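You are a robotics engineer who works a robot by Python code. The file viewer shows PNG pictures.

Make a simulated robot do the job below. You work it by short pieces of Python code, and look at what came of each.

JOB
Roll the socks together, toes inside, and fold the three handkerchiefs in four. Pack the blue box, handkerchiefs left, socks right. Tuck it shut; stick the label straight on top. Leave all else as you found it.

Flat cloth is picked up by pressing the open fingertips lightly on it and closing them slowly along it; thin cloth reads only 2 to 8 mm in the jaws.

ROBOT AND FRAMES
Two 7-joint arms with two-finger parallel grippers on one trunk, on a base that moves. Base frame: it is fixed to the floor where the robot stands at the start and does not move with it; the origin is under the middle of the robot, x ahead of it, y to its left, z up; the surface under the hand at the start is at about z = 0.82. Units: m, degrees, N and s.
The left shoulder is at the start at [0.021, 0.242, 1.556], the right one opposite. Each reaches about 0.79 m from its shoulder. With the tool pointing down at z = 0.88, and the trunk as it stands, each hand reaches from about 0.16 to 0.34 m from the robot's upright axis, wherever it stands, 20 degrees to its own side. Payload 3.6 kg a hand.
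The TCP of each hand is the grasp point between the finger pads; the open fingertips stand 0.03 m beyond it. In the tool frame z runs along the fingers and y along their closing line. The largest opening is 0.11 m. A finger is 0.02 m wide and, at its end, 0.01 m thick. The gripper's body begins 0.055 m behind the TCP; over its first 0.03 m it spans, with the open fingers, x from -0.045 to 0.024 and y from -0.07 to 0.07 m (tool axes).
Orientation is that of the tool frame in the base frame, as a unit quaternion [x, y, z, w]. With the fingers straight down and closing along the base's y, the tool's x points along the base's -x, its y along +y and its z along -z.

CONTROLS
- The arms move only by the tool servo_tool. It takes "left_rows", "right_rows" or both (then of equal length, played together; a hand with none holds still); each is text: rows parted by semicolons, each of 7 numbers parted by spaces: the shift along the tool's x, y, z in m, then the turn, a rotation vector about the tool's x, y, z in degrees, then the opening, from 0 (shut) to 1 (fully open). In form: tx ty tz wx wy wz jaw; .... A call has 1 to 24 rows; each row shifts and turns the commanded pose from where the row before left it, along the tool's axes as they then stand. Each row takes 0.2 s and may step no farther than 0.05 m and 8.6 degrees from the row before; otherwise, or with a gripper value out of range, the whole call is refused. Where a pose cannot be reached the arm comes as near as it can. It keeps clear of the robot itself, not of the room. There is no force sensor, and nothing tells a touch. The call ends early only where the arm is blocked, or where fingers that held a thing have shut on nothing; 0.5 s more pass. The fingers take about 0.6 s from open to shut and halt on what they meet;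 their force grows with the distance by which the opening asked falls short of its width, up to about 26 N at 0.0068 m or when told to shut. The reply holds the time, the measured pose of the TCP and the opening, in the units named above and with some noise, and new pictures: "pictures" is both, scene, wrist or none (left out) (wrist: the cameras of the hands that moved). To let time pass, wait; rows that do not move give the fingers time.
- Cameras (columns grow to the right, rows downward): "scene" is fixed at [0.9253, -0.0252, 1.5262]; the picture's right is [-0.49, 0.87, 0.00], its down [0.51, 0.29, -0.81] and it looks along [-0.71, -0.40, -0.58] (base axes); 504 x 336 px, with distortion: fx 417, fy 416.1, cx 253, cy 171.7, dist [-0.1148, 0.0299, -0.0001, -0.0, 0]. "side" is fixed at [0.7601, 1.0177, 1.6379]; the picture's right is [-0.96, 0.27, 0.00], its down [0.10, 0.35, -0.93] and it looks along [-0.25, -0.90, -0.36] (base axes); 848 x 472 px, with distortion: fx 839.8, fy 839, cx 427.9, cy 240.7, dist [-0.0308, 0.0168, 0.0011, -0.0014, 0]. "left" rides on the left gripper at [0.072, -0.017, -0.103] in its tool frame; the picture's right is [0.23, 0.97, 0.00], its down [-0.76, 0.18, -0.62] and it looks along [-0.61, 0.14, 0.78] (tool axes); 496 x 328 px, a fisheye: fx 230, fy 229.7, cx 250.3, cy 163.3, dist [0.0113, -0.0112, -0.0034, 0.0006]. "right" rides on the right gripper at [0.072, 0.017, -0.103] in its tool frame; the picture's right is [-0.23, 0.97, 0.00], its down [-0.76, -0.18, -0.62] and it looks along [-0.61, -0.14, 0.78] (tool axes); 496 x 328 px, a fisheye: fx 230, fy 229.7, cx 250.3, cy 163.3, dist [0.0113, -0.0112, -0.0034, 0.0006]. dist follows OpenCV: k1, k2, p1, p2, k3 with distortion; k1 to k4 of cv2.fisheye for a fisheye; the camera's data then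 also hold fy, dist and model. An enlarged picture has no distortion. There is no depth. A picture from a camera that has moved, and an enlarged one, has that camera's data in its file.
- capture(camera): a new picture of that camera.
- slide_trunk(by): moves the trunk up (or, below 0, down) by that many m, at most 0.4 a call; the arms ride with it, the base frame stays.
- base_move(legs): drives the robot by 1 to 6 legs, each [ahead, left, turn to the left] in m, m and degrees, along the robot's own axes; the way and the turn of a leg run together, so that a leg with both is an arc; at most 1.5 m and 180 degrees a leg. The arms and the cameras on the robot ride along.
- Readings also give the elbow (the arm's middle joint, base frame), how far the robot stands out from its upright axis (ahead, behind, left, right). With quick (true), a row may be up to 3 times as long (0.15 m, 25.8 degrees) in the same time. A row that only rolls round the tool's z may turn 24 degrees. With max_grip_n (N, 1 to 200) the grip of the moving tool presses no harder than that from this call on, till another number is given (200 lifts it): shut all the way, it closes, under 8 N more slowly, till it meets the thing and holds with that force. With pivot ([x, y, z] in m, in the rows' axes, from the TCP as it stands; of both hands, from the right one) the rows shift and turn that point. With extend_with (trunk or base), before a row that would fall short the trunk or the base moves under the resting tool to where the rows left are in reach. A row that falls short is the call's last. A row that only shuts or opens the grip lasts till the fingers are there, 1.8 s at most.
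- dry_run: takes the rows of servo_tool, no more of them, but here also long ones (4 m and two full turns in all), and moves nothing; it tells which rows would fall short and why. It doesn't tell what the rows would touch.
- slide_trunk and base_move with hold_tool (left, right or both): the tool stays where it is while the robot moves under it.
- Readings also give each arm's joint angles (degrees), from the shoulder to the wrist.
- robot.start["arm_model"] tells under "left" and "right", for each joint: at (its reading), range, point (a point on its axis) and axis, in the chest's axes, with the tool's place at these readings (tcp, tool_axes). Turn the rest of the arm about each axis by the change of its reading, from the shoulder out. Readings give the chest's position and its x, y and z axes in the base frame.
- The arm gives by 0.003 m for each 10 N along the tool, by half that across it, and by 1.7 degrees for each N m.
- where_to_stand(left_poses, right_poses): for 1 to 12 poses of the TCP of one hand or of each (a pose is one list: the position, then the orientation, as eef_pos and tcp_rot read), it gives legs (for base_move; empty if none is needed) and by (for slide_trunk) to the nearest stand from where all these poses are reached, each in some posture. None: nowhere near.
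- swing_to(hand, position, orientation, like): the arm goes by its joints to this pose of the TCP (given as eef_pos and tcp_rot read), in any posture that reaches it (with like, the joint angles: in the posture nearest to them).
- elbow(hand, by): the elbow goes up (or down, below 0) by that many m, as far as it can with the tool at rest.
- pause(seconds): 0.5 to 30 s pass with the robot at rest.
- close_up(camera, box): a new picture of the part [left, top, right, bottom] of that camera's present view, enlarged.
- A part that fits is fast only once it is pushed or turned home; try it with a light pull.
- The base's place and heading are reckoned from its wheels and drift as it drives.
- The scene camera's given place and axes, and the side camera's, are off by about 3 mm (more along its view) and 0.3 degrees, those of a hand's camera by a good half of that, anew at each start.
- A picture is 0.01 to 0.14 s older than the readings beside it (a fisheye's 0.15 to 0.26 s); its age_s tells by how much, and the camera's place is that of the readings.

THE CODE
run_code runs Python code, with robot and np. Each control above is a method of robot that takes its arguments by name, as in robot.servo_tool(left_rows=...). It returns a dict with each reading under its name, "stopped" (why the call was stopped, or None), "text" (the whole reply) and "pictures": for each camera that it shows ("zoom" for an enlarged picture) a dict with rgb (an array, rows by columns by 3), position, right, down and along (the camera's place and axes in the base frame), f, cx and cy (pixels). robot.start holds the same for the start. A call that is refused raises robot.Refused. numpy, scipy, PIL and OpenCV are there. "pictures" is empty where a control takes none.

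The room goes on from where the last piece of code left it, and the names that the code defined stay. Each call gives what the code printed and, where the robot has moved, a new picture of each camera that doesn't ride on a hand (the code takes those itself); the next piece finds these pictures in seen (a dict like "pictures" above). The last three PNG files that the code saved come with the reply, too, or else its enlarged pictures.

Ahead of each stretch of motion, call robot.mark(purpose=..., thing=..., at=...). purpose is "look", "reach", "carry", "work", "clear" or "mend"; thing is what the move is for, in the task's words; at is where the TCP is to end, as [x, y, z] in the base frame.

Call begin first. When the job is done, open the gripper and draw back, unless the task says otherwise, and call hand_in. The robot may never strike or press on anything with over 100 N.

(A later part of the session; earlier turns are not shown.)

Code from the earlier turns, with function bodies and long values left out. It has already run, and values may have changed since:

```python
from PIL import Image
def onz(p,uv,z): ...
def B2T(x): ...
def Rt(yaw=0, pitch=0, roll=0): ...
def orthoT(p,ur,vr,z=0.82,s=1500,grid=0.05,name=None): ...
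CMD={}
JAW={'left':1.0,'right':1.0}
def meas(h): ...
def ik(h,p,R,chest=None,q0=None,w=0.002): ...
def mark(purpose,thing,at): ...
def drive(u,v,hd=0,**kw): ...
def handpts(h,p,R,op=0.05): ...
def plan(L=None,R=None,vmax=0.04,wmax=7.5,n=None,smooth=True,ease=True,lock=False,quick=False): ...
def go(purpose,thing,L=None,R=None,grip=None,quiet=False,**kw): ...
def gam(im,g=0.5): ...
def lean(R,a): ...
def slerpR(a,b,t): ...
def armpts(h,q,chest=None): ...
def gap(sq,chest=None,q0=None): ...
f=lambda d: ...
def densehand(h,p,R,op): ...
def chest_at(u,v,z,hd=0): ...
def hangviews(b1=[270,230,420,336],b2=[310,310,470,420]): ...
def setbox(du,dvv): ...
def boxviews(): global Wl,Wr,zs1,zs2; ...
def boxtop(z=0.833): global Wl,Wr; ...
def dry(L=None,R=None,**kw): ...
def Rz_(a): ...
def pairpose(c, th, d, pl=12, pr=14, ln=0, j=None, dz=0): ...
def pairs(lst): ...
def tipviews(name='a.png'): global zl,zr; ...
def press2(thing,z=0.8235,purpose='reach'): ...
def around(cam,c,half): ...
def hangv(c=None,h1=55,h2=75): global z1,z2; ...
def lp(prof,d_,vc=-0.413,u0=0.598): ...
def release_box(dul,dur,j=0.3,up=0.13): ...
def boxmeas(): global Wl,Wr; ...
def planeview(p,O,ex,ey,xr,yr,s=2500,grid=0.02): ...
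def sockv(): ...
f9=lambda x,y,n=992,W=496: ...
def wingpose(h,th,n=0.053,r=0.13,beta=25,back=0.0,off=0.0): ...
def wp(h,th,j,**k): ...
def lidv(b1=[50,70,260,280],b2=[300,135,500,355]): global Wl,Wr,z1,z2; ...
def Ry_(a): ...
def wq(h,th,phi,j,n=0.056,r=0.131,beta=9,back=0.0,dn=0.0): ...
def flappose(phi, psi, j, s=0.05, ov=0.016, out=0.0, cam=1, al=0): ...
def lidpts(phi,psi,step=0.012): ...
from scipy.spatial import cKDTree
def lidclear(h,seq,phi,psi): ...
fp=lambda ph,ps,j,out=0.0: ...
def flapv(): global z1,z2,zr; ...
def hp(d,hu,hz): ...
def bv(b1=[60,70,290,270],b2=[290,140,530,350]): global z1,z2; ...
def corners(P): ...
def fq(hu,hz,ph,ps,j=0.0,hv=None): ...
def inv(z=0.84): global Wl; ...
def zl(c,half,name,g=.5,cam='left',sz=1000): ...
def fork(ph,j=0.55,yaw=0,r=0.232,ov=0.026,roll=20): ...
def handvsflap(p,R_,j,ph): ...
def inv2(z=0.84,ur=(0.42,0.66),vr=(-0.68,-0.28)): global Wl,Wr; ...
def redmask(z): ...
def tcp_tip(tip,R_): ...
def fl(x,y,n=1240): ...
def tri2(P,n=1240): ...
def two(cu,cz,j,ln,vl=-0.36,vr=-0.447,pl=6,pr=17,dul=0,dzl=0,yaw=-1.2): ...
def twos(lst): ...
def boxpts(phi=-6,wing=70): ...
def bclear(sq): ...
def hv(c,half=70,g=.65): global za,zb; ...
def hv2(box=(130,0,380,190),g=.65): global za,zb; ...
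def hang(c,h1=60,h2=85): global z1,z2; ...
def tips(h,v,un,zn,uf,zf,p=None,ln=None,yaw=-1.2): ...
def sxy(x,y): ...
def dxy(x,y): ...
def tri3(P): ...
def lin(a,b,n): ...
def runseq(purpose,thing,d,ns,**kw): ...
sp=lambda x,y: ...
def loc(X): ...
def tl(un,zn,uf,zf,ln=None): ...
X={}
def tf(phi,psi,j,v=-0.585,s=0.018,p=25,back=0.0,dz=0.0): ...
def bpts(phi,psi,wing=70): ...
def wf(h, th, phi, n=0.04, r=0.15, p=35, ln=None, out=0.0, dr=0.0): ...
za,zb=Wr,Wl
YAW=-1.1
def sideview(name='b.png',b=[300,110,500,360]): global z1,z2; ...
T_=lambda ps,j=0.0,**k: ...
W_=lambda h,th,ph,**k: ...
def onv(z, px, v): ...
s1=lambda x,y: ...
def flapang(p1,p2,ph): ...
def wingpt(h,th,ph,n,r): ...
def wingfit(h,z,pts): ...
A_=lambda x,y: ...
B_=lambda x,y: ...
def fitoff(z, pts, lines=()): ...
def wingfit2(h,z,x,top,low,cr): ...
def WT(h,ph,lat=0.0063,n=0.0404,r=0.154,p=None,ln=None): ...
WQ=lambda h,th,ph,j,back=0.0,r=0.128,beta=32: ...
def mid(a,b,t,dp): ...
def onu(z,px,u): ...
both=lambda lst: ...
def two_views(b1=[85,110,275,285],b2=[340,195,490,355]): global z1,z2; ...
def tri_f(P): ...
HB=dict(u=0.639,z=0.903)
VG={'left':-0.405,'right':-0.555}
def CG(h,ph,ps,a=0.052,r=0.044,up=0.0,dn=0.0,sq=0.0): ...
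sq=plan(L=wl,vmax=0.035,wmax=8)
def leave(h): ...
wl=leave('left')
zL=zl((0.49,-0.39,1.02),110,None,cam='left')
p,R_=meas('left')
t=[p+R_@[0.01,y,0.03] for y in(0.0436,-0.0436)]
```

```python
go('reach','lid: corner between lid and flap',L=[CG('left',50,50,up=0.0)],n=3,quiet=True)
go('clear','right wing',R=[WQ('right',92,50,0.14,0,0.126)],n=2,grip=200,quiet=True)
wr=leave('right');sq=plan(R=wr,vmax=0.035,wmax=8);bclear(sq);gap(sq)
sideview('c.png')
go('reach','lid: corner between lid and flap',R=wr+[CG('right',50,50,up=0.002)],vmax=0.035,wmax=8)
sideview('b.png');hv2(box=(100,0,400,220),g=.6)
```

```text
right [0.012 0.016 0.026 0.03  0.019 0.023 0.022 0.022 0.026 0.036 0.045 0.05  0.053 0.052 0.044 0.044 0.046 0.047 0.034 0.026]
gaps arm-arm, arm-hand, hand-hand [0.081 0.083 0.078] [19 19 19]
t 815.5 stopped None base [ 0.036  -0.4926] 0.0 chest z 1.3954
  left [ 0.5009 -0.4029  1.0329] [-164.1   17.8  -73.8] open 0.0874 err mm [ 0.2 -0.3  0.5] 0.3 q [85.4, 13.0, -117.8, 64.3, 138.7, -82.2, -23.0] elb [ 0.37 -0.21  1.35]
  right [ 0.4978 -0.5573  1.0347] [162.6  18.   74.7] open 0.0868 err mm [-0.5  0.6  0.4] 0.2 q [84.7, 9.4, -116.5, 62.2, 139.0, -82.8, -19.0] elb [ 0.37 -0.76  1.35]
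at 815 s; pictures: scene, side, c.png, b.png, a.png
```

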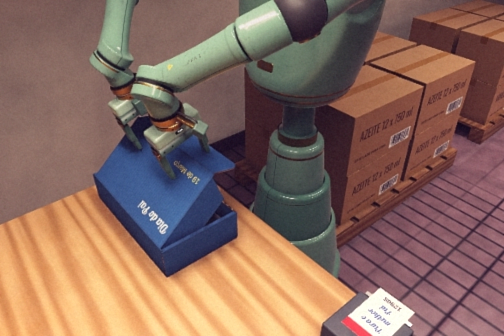

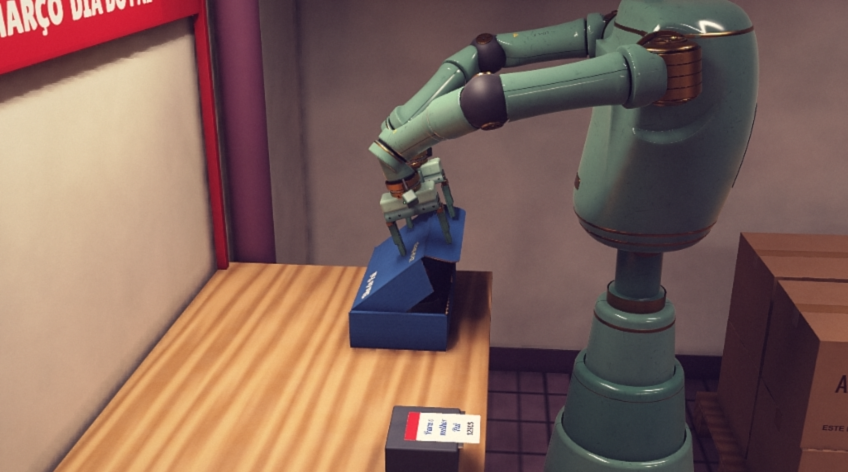

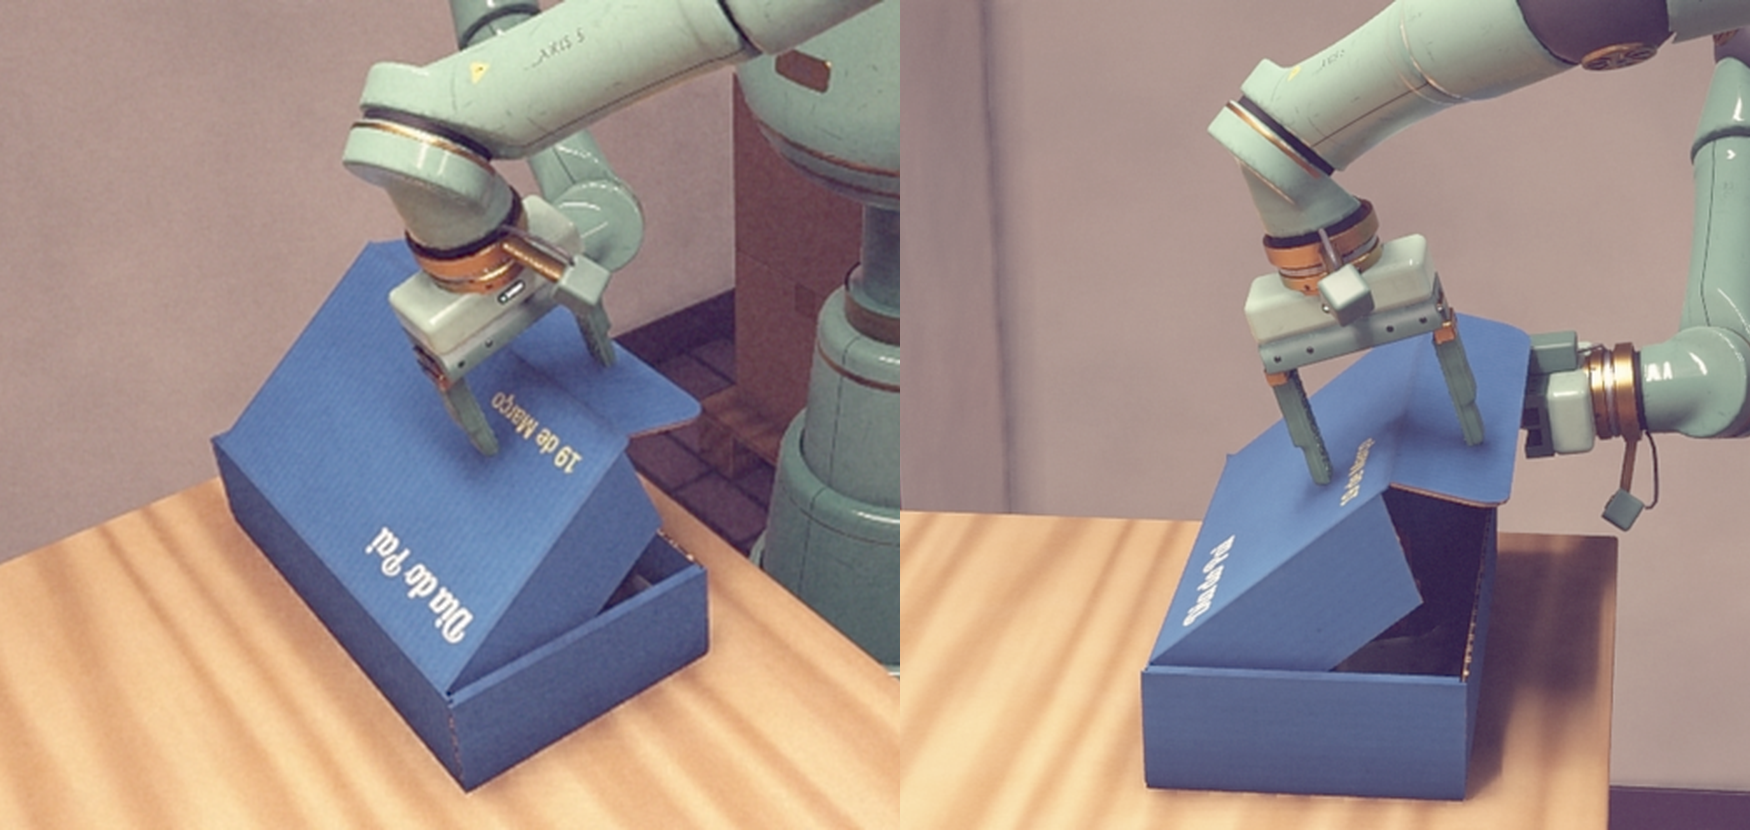

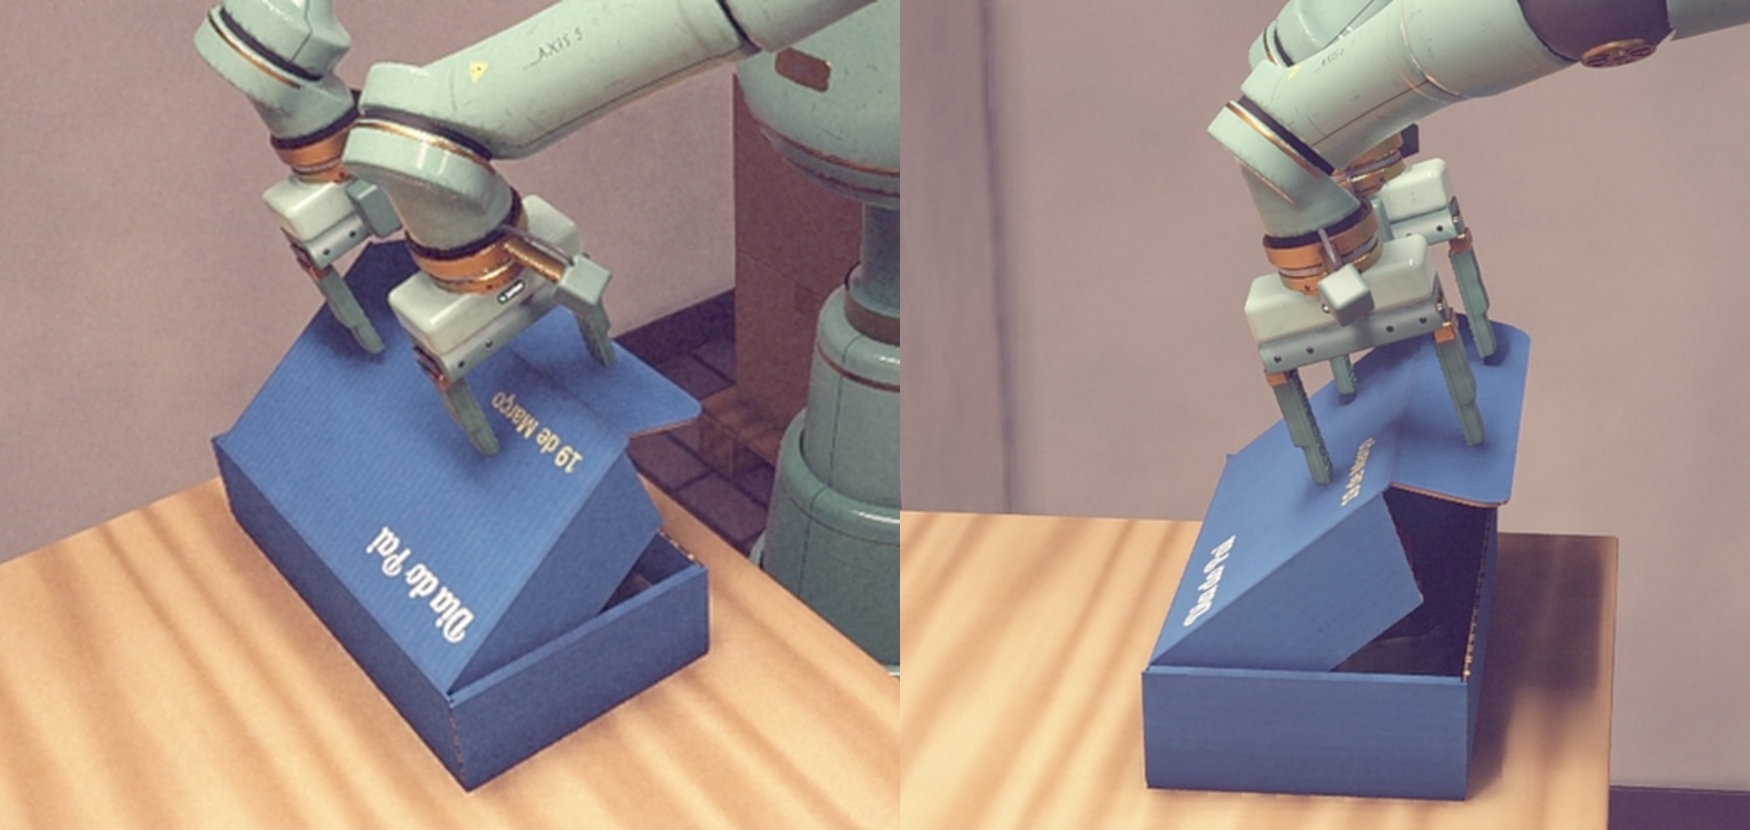

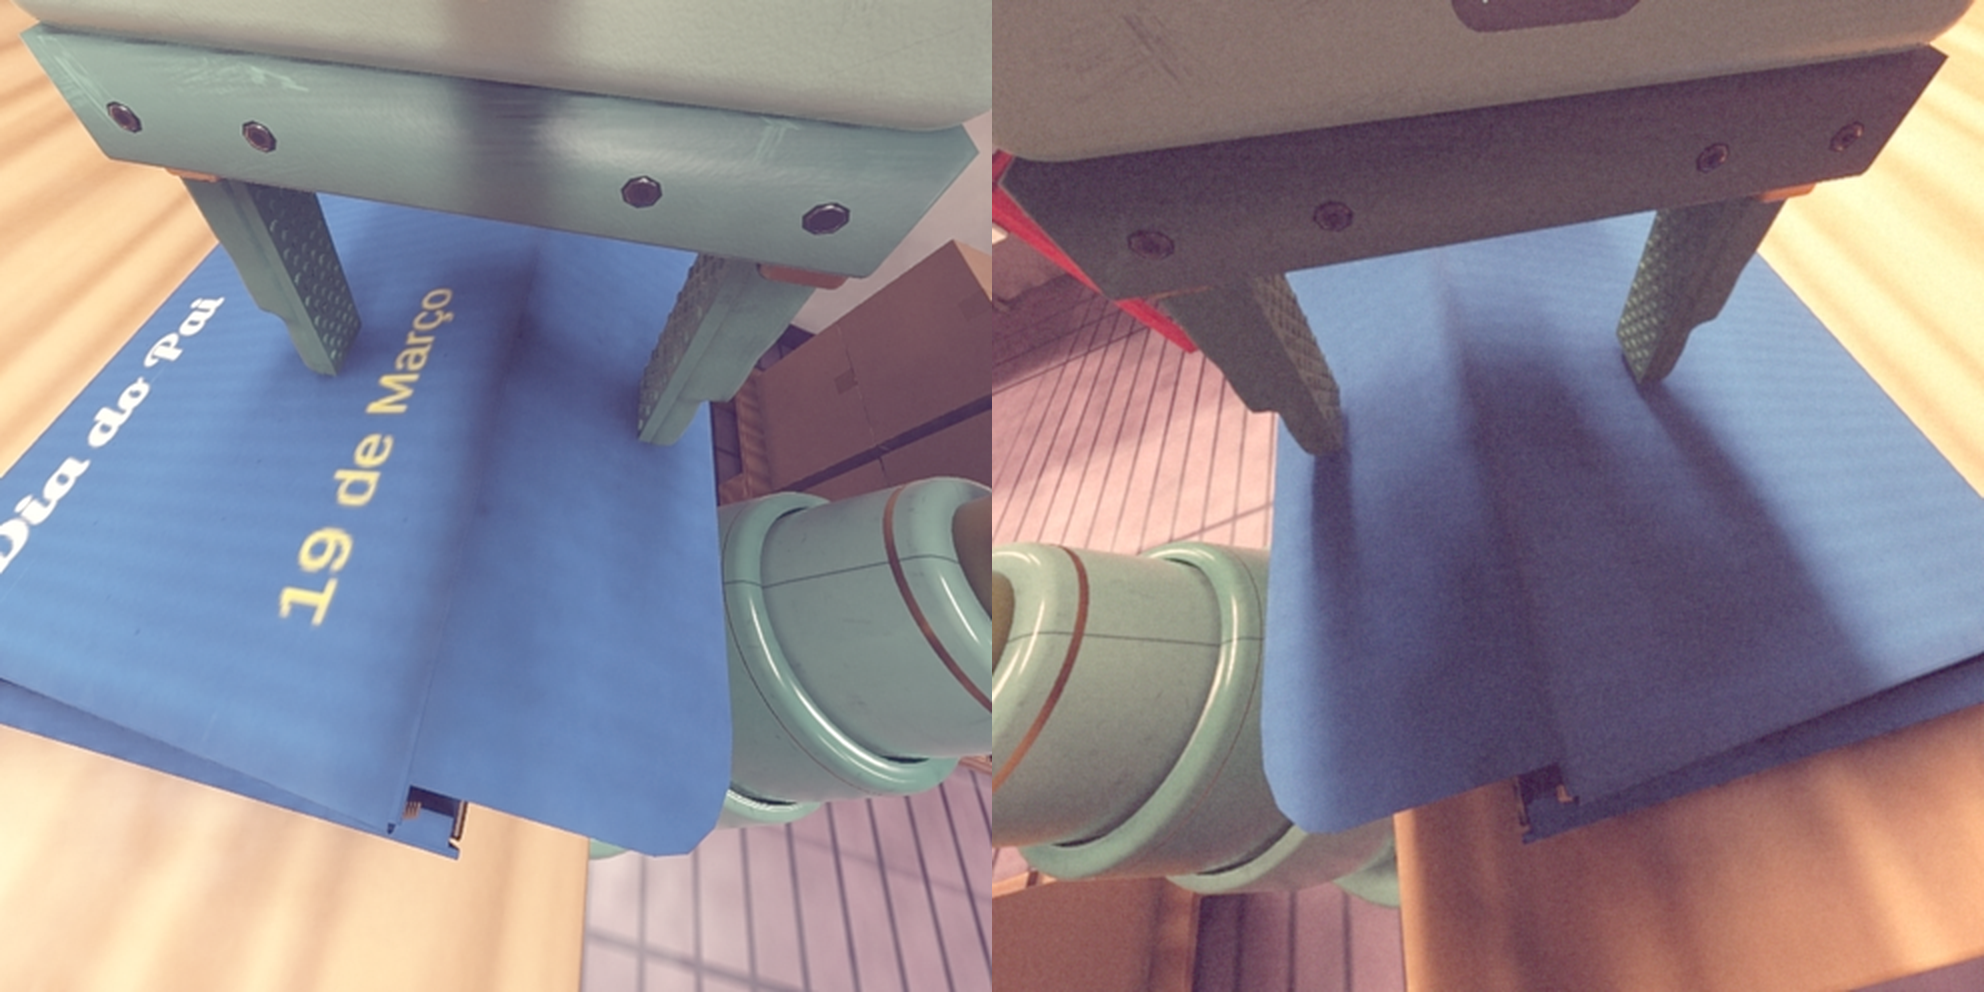

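```python
def cgs(lst,purpose='work',thing='lid: tuck the flap in',ns=None,**k):
    return runseq(purpose,thing,{h:[CG(h,*a[:2],**(a[2] if len(a)>2 else k)) for a in lst] for h in VG},ns or [1]*len(lst))
cgs([(52,50),(55,50),(58,50),(60,58),(61,65),(62,71),(62,77),(62,82)],ns=[1,1,1,2,1,1,1,1])
sideview('b.png');hv2(box=(100,0,400,220),g=.6)
```

```text
t 817.9 stopped None base [ 0.0361 -0.4925] 0.0 chest z 1.3948
  left [ 0.477  -0.4024  0.992 ] [-30.5  10.3  60.7] open 0.0721 err mm [-0.1 -0.1  0.6] 0.3 q [87.0, 19.7, -125.6, 92.6, 87.1, -54.3, 6.5] elb [ 0.37 -0.17  1.35]
  right [ 0.4733 -0.557   0.9917] [ 31.3  10.1 -58. ] open 0.0724 err mm [-0.9  0.5  0.3] 0.5 q [86.8, 15.1, -125.4, 90.4, 88.4, -55.1, 10.5] elb [ 0.37 -0.79  1.35]
at 818 s; pictures: scene, side, b.png, a.png
```

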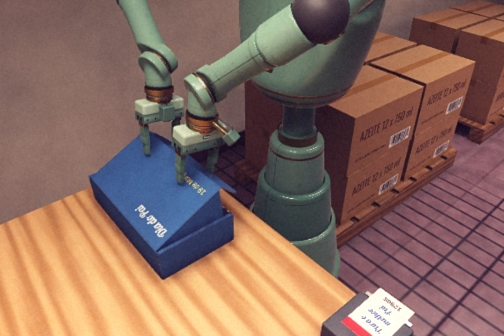

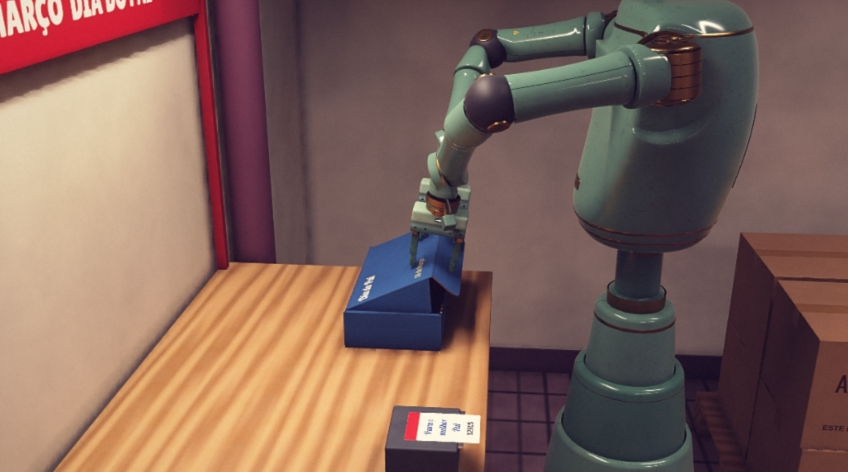

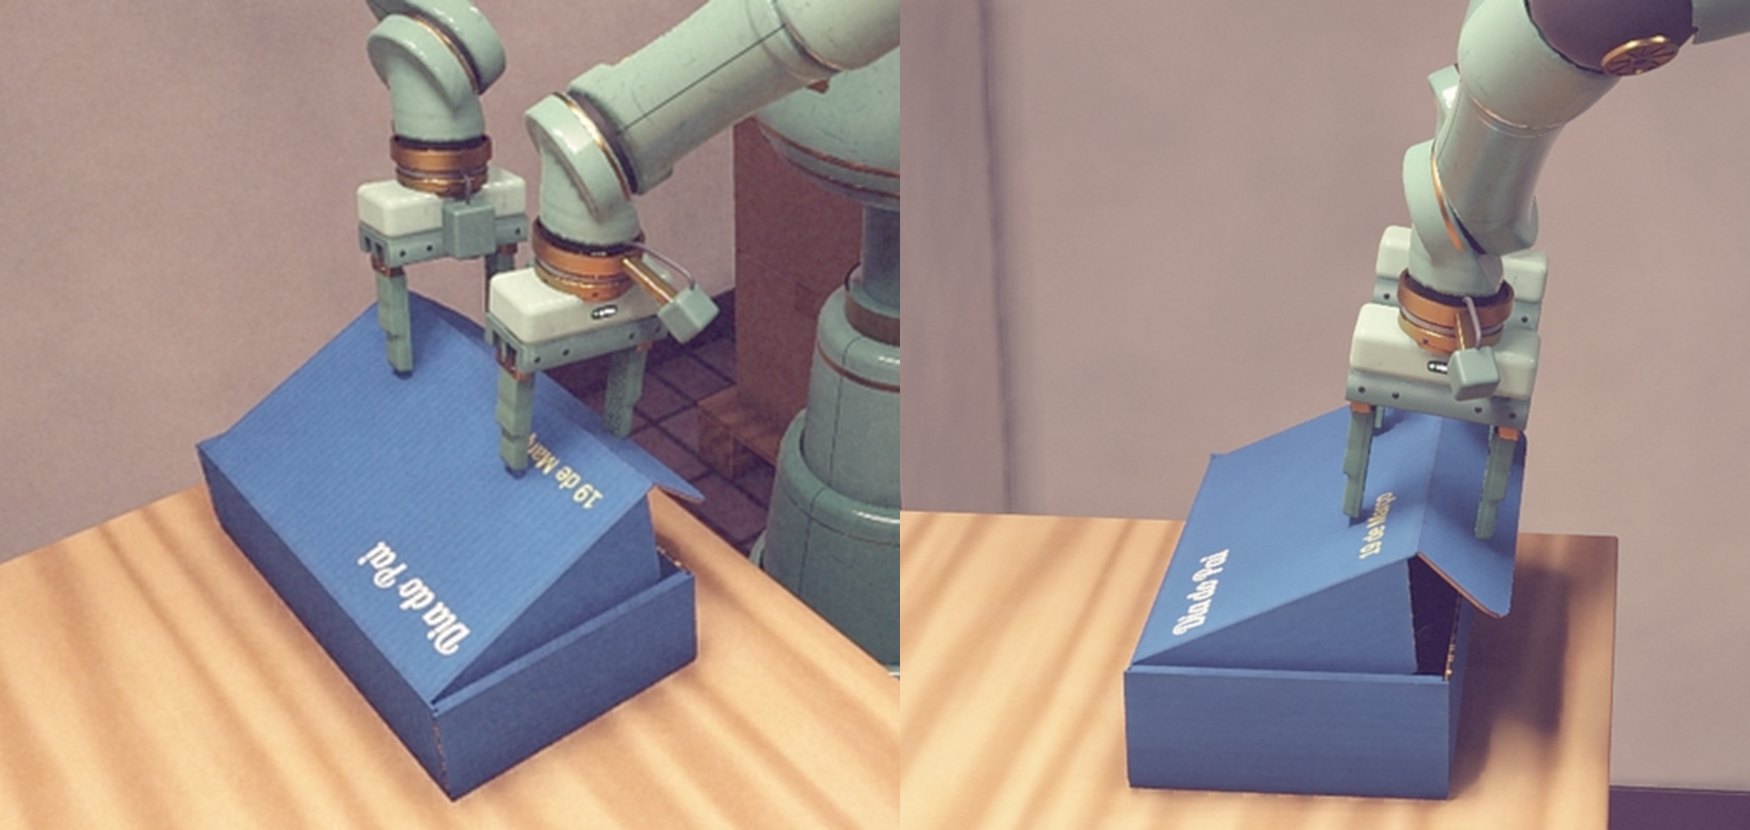

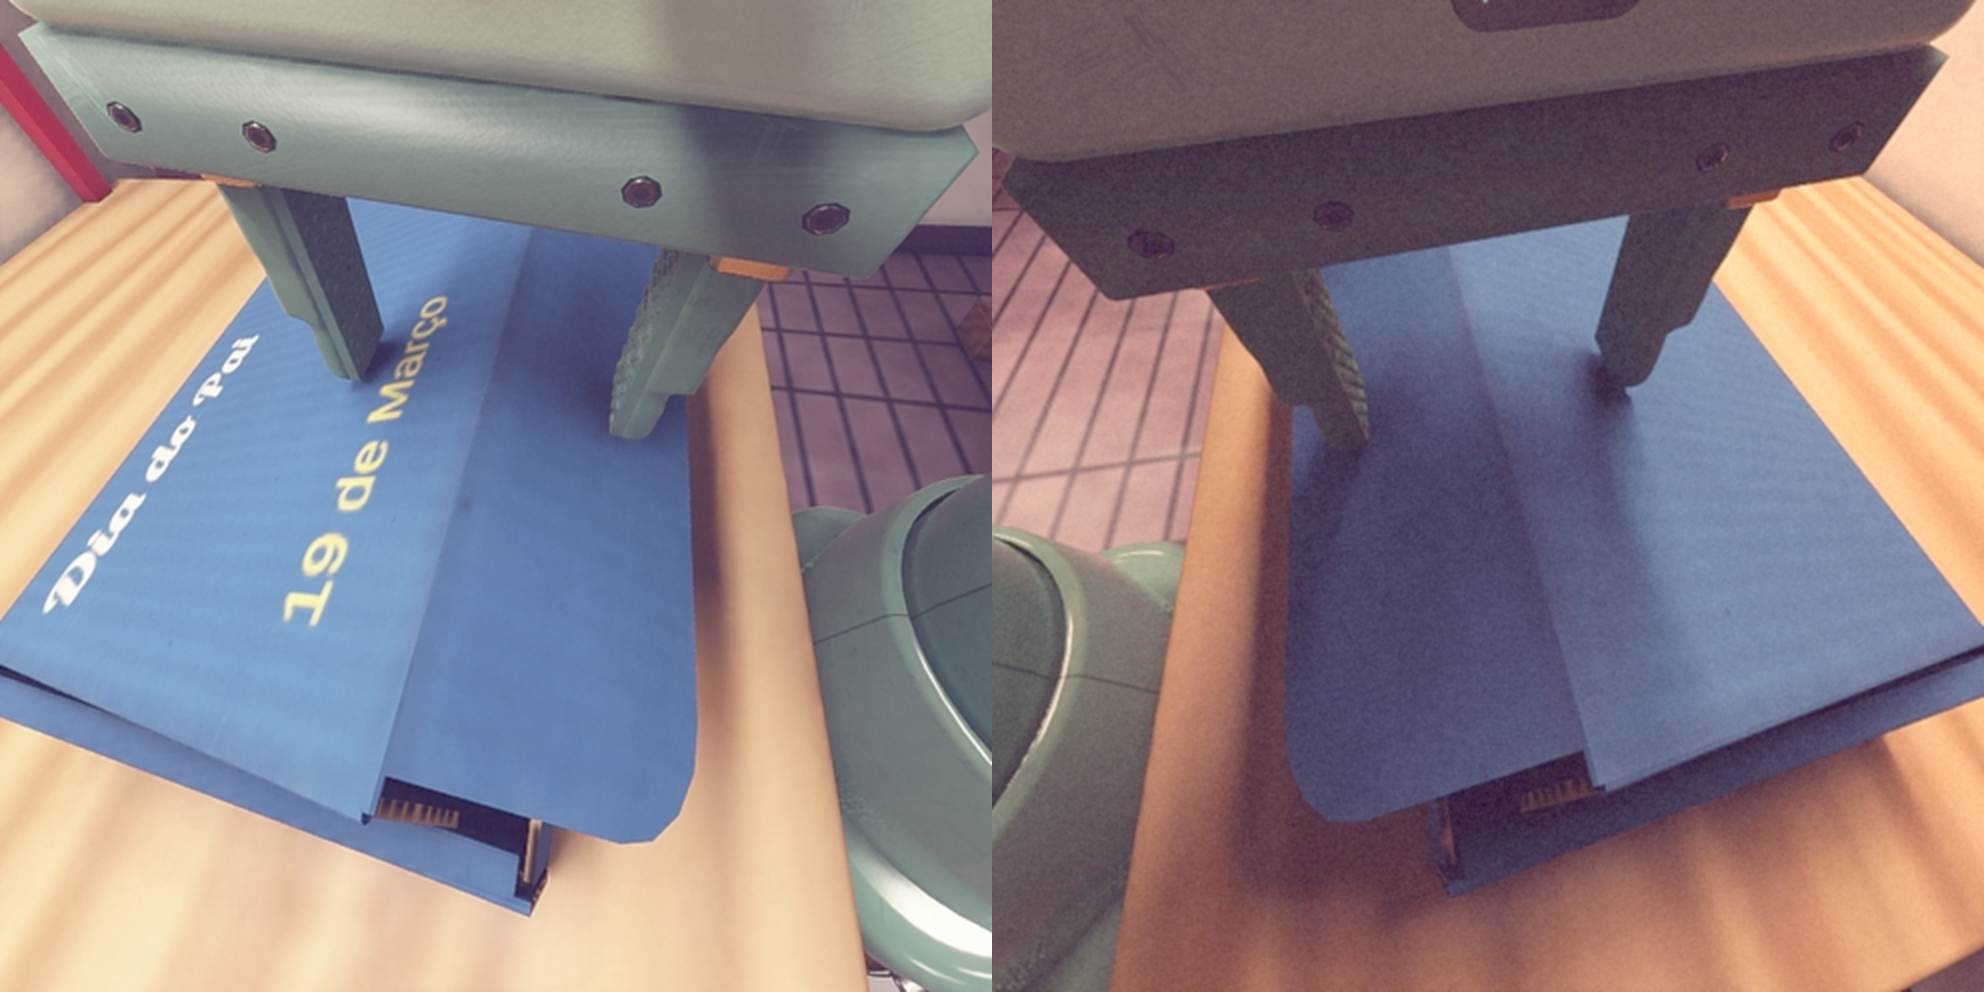

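```python
two_views([80,115,270,290],[335,205,485,360])
for bu in(0.09,0.11,0.125):
    ch=chest_at(bu,-0.4925,1.395)
    for ln in(5,10):
        R_=Rz_(YAW)@lean(Rt(-90,25),ln);q,e,el=ik('left',tcp_tip((0.666,-0.50,0.888),R_),R_,ch);print(bu,ln,q.round(),round(e,4))
```

```text
0.09 5 [ 61.  -6. -94.  16. 122. -53. -67.] 0.0249
0.09 10 [ 60.  -7. -92.  16. 118. -49. -71.] 0.0139
0.11 5 [ 60.  -9. -95.  11. 125. -55. -70.] 0.0102
0.11 10 [ 60.  -7. -95.  17. 121. -50. -70.] 0.0002
0.125 5 [ 60.  -9. -94.  12. 125. -57. -69.] 0.0002
0.125 10 [  62.    1. -101.   35.  115.  -45.  -58.] 0.0001
at 818 s; pictures: a.png, b.png
```

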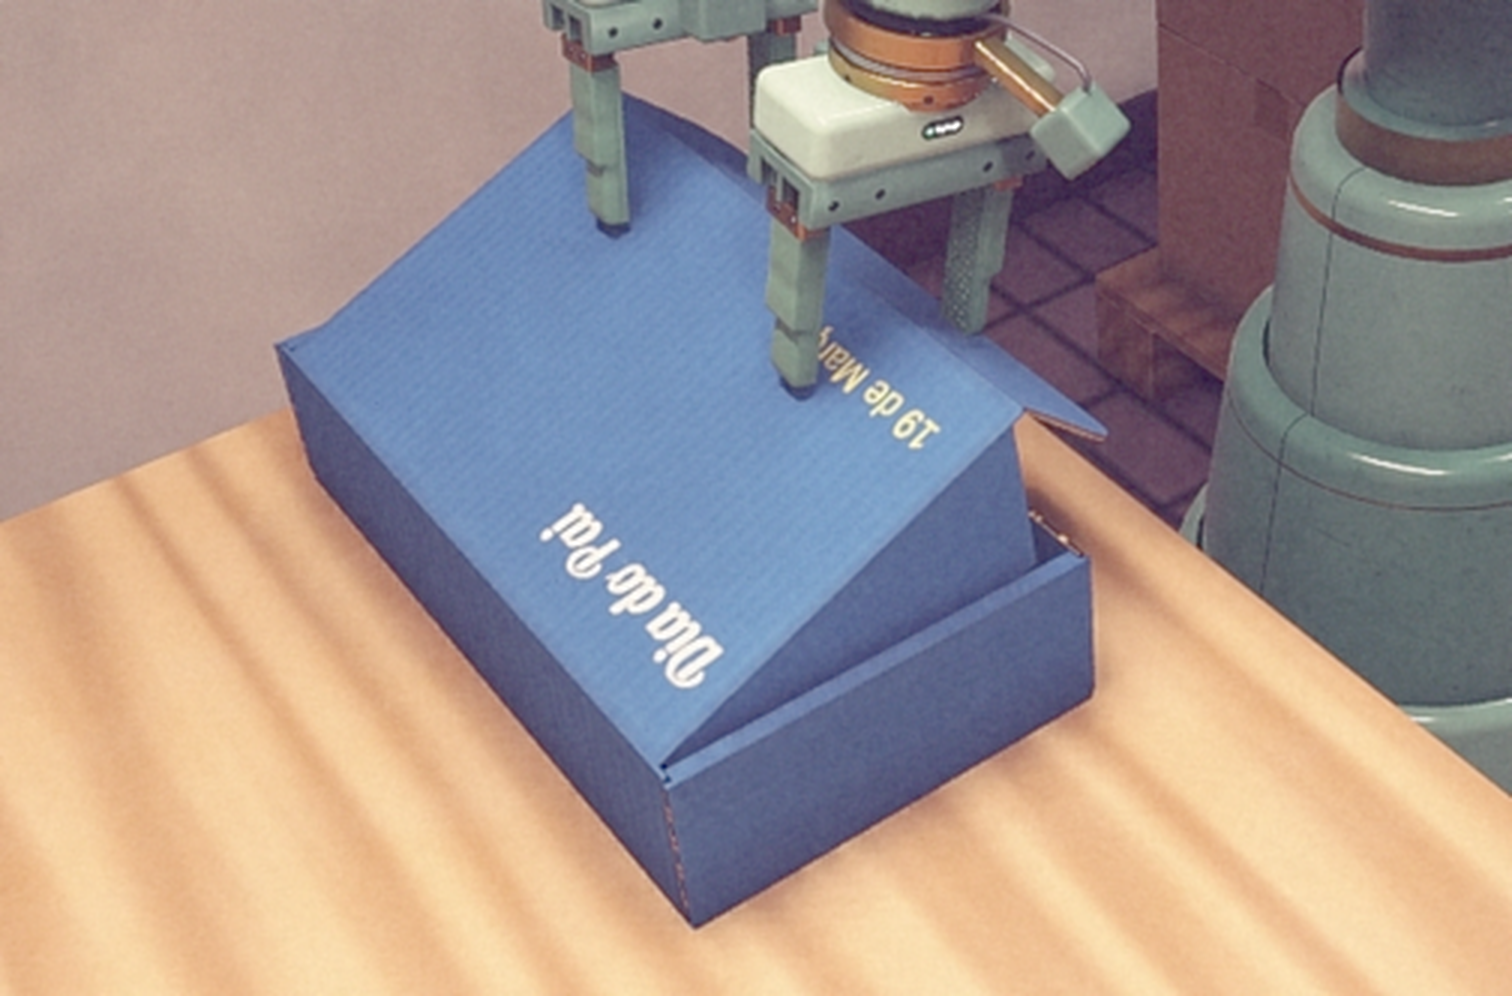

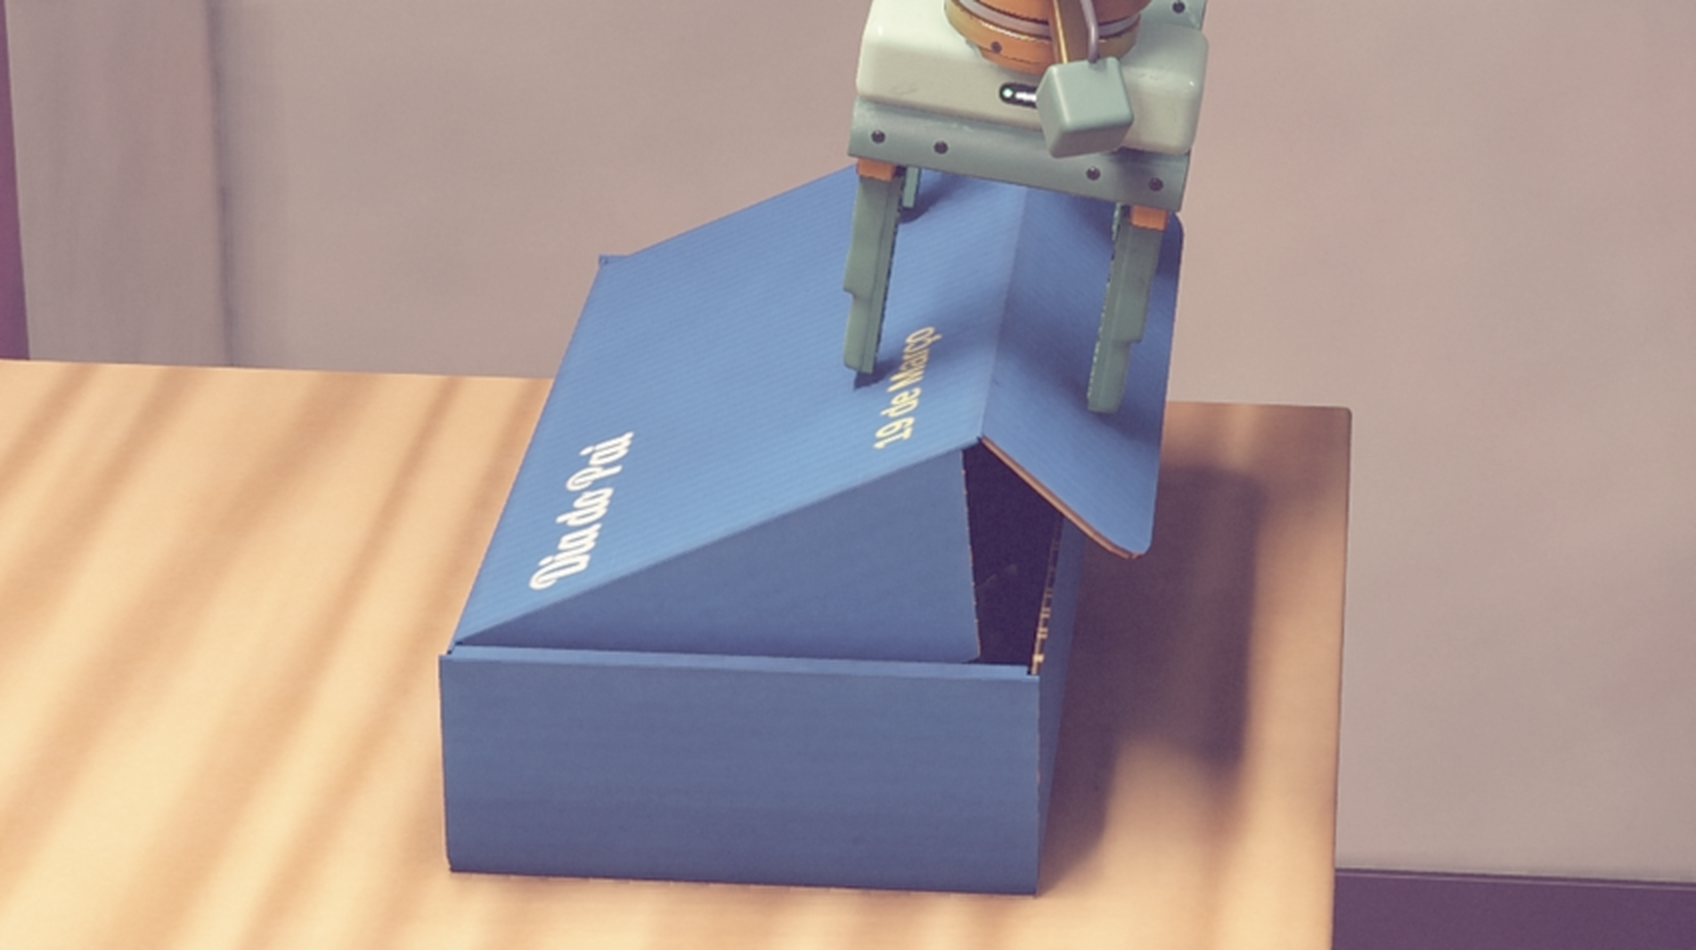

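```python
tri_f({'creaseL':((1022,409),(979,437)),'hingeL':((660,760),(456,641)),'BR':((275,345),(600,257)),'BL':((672,787),(441,656)),'FL':((1089,560),(1039,679)),'flapL':((1100,438),(1135,555)),'tipfar':((803,388),(858,372)),'tipnear':((968,333),(1103,411))})
p,R_=meas('left');print('told',[(p+R_@[0.009,y,0.03]).round(4) for y in(0.04,-0.04)])
d=X['creaseL']-X['hingeL'];print(np.linalg.norm(d),np.degrees(np.arctan2(-d[0],d[2])));d=X['flapL']-X['creaseL'];print(np.linalg.norm(d),np.degrees(np.arctan2(-d[0],d[2])))
```

```text
creaseL [ 0.4722 -0.2903  0.9776] [0.0004, 0.0004]
hingeL [ 0.6436 -0.2896  0.9   ] [0.0002, 0.0002]
BR [ 0.6459 -0.6402  0.8962] [0.0007, 0.0007]
BL [ 0.6466 -0.2749  0.9009] [0.0006, 0.0006]
FL [ 0.4522 -0.2771  0.8981] [0.0012, 0.0012]
flapL [ 0.4229 -0.3055  0.9297] [0.0014, 0.0014]
tipfar [ 0.5195 -0.3755  0.9624] [0.0009, 0.0009]
tipnear [ 0.4367 -0.378   0.9496] [0.001, 0.001]
told [array([ 0.5214, -0.3967,  0.9679]), array([ 0.4423, -0.3956,  0.9555])]
0.18814678386562744 65.62763040970599
0.0704620906322174 134.12817906887923
at 818 s; pictures: none, as the robot has not moved
```

```python
HB=dict(u=0.6476,z=0.9045)
CR={'left':np.array([0.6476,-0.311,0.903]),'right':np.array([0.6435,-0.647,0.903])};YAW=-0.7
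Rb=Rz_(YAW)@lean(Rt(-90,22),10)
p0,R0=CMD['left']
wl=[(p0+[0.004,0,0.025],R0,JAW['left']),(np.array([0.52,-0.425,1.025]),slerpR(R0,Rb,0.6),0.3),(np.array([0.567,-0.45,0.995]),Rb,0.0)]
BT=cKDTree(bpts(65.6,66,90));sq=plan(L=wl,vmax=0.03);bclear(sq);gap(sq);dry(L=wl,vmax=0.03)
ch=chest_at(0.137,-0.4925,1.395);stop=(tcp_tip((0.671,-0.48,0.880),Rb),Rb,0.0)
q,e,el=ik('left',*stop[:2],ch,[70,15,-105,60,110,-50,-40]);print(q.round(),e,cKDTree(bpts(62,66,90)).query(densehand('left',*stop[:2],0)[36:])[0].min())
for a in[(65,68),(64,105),(72,105)]:
    w=CG('right',*a);qr,e,el=ik('right',*w[:2],ch,[85,20,-125,110,60,-60,30]);A=armpts('left',q,ch)[0];B=armpts('right',qr,ch)[0];Hr=handpts('right',*w[:2],0.07);Hl=handpts('left',*stop[:2],0)
    D_=lambda X,Y:np.linalg.norm(X[:,None]-Y[None],axis=2).min()
    print(a,qr.round(),round(e,4),B[9].round(3),'gaps',round(D_(A,B)-0.1,3),round(D_(A,Hr)-0.05,3),round(D_(Hl,Hr),3))
```

```text
left [0.007 0.018 0.016 0.017 0.025 0.024 0.021]
gaps arm-arm, arm-hand, hand-hand [0.078 0.075 0.065] [0 3 5]
every row is in reach
[  62.    5. -103.   41.  108.  -44.  -50.] 0.00010563012475235023 0.0037458905968157773
(65, 68) [  85.   18. -126.  109.   78.  -62.   31.] 0.0001 [ 0.458 -0.574  1.177] gaps 0.14 0.111 0.098
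(64, 105) [  80.   19. -126.  113.   58.  -74.   48.] 0.0 [ 0.417 -0.573  1.16 ] gaps 0.155 0.12 0.093
(72, 105) [  72.   18. -127.  113.   46.  -83.   56.] 0.0 [ 0.384 -0.573  1.126] gaps 0.174 0.132 0.097
at 818 s; pictures: scene, side
```

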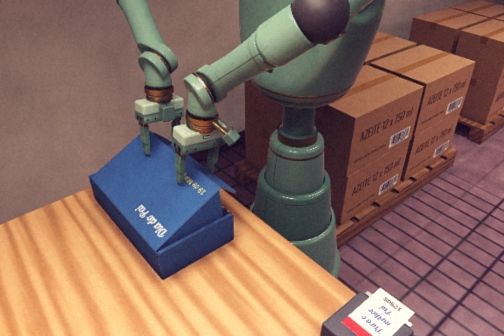

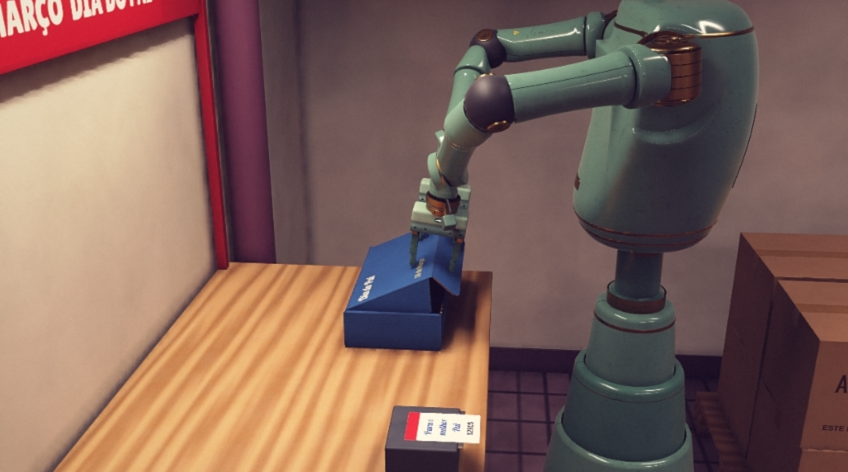

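```python
Rb=Rz_(YAW)@lean(Rt(-90,22),7)
wl=[(p0+[0.004,0,0.025],R0,JAW['left']),(np.array([0.52,-0.425,1.025]),slerpR(R0,Rb,0.6),0.3),(np.array([0.567,-0.455,0.995]),Rb,0.0)]
go('mend','blue box: stop it sliding back',L=wl,vmax=0.03)
mark('mend','blue box: stop it sliding back',(0.667,-0.455,0.995))
cR=CMD['right']
drive(0.137,-0.4925,hold_tool='right')
print((CMD['right'][0]-cR[0]).round(4))
sideview('b.png')
```

```text
t 819.7 stopped None base [ 0.0361 -0.4925] 0.0 chest z 1.3948
  left [ 0.5674 -0.4543  0.9946] [-74.3  22.9  17.8] open 0.0 err mm [ 0.4  0.7 -0.4] 0.2 q [75.1, 14.3, -107.5, 61.4, 111.9, -50.4, -36.1] elb [ 0.36 -0.2   1.3 ]
  right [ 0.4731 -0.5563  0.9926] [ 29.   10.1 -60.4] open 0.0724 err mm [-1.1  1.2  1.2] 0.2 q [86.9, 14.8, -125.5, 90.5, 88.4, -55.5, 11.0] elb [ 0.37 -0.79  1.35]
t 822.2 stopped None base [ 0.1376 -0.4958] 0.0 chest z 1.395
  left [ 0.6705 -0.4546  0.994 ] [-74.1  23.   17.9] open 0.0 err mm [0. 0. 0.] 0.0 q [75.1, 14.4, -107.6, 61.6, 111.7, -50.1, -35.8] elb [ 0.46 -0.2   1.3 ]
  right [ 0.4758 -0.5571  0.9921] [ 29.   10.1 -60.4] open 0.0723 err mm [0. 0. 0.] 0.0 q [86.6, 16.9, -128.3, 111.5, 73.0, -62.8, 37.5] elb [ 0.47 -0.81  1.35]
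[0.0017 0.0005 0.0007]
at 822 s; pictures: scene, side, b.png
```

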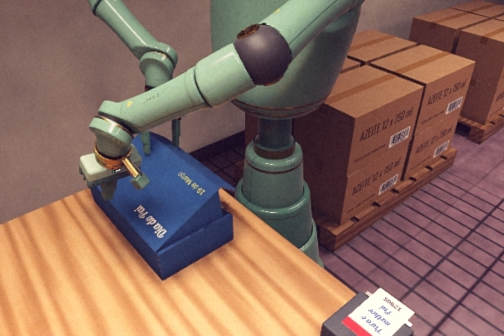

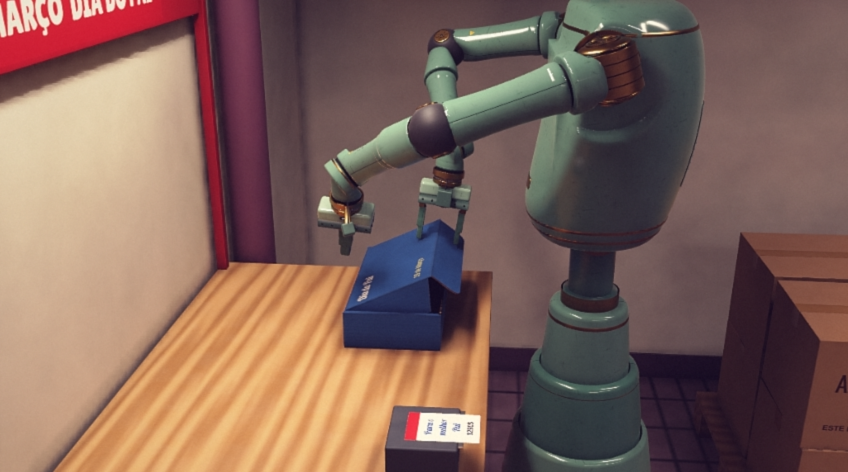

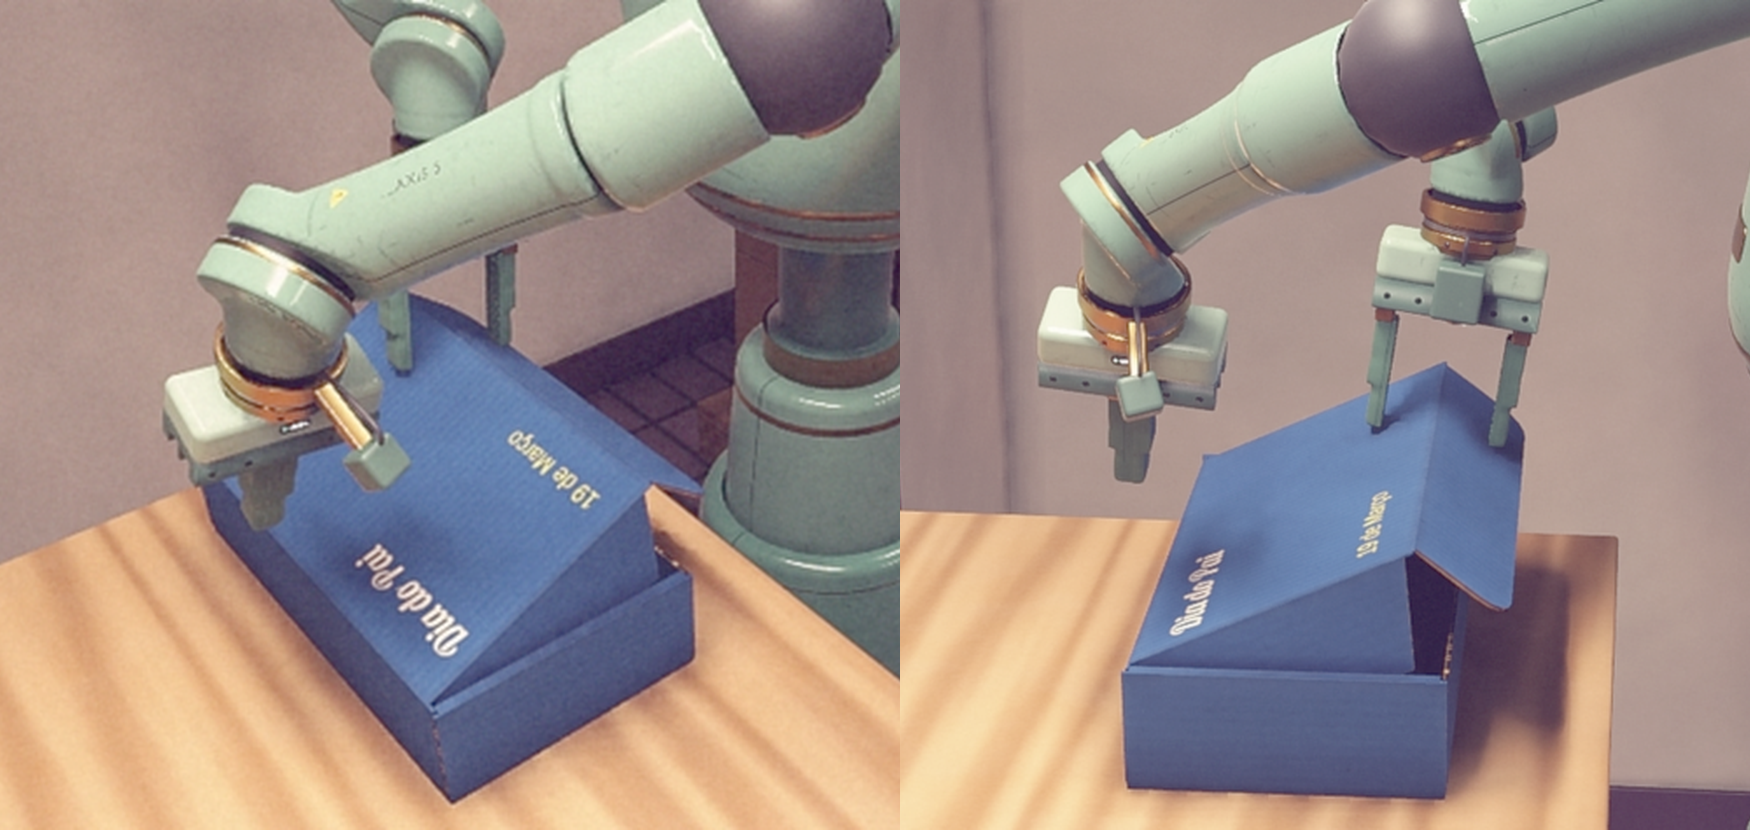

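```python
hv2(box=(100,0,400,220),g=.6)
Image.fromarray(gam(orthoT(zb,(0.60,0.72),(-0.66,-0.28),z=0.905,s=4500,grid=0.01),.6)).save('b.png')
```

```text
at 822 s; pictures: a.png, b.png
```

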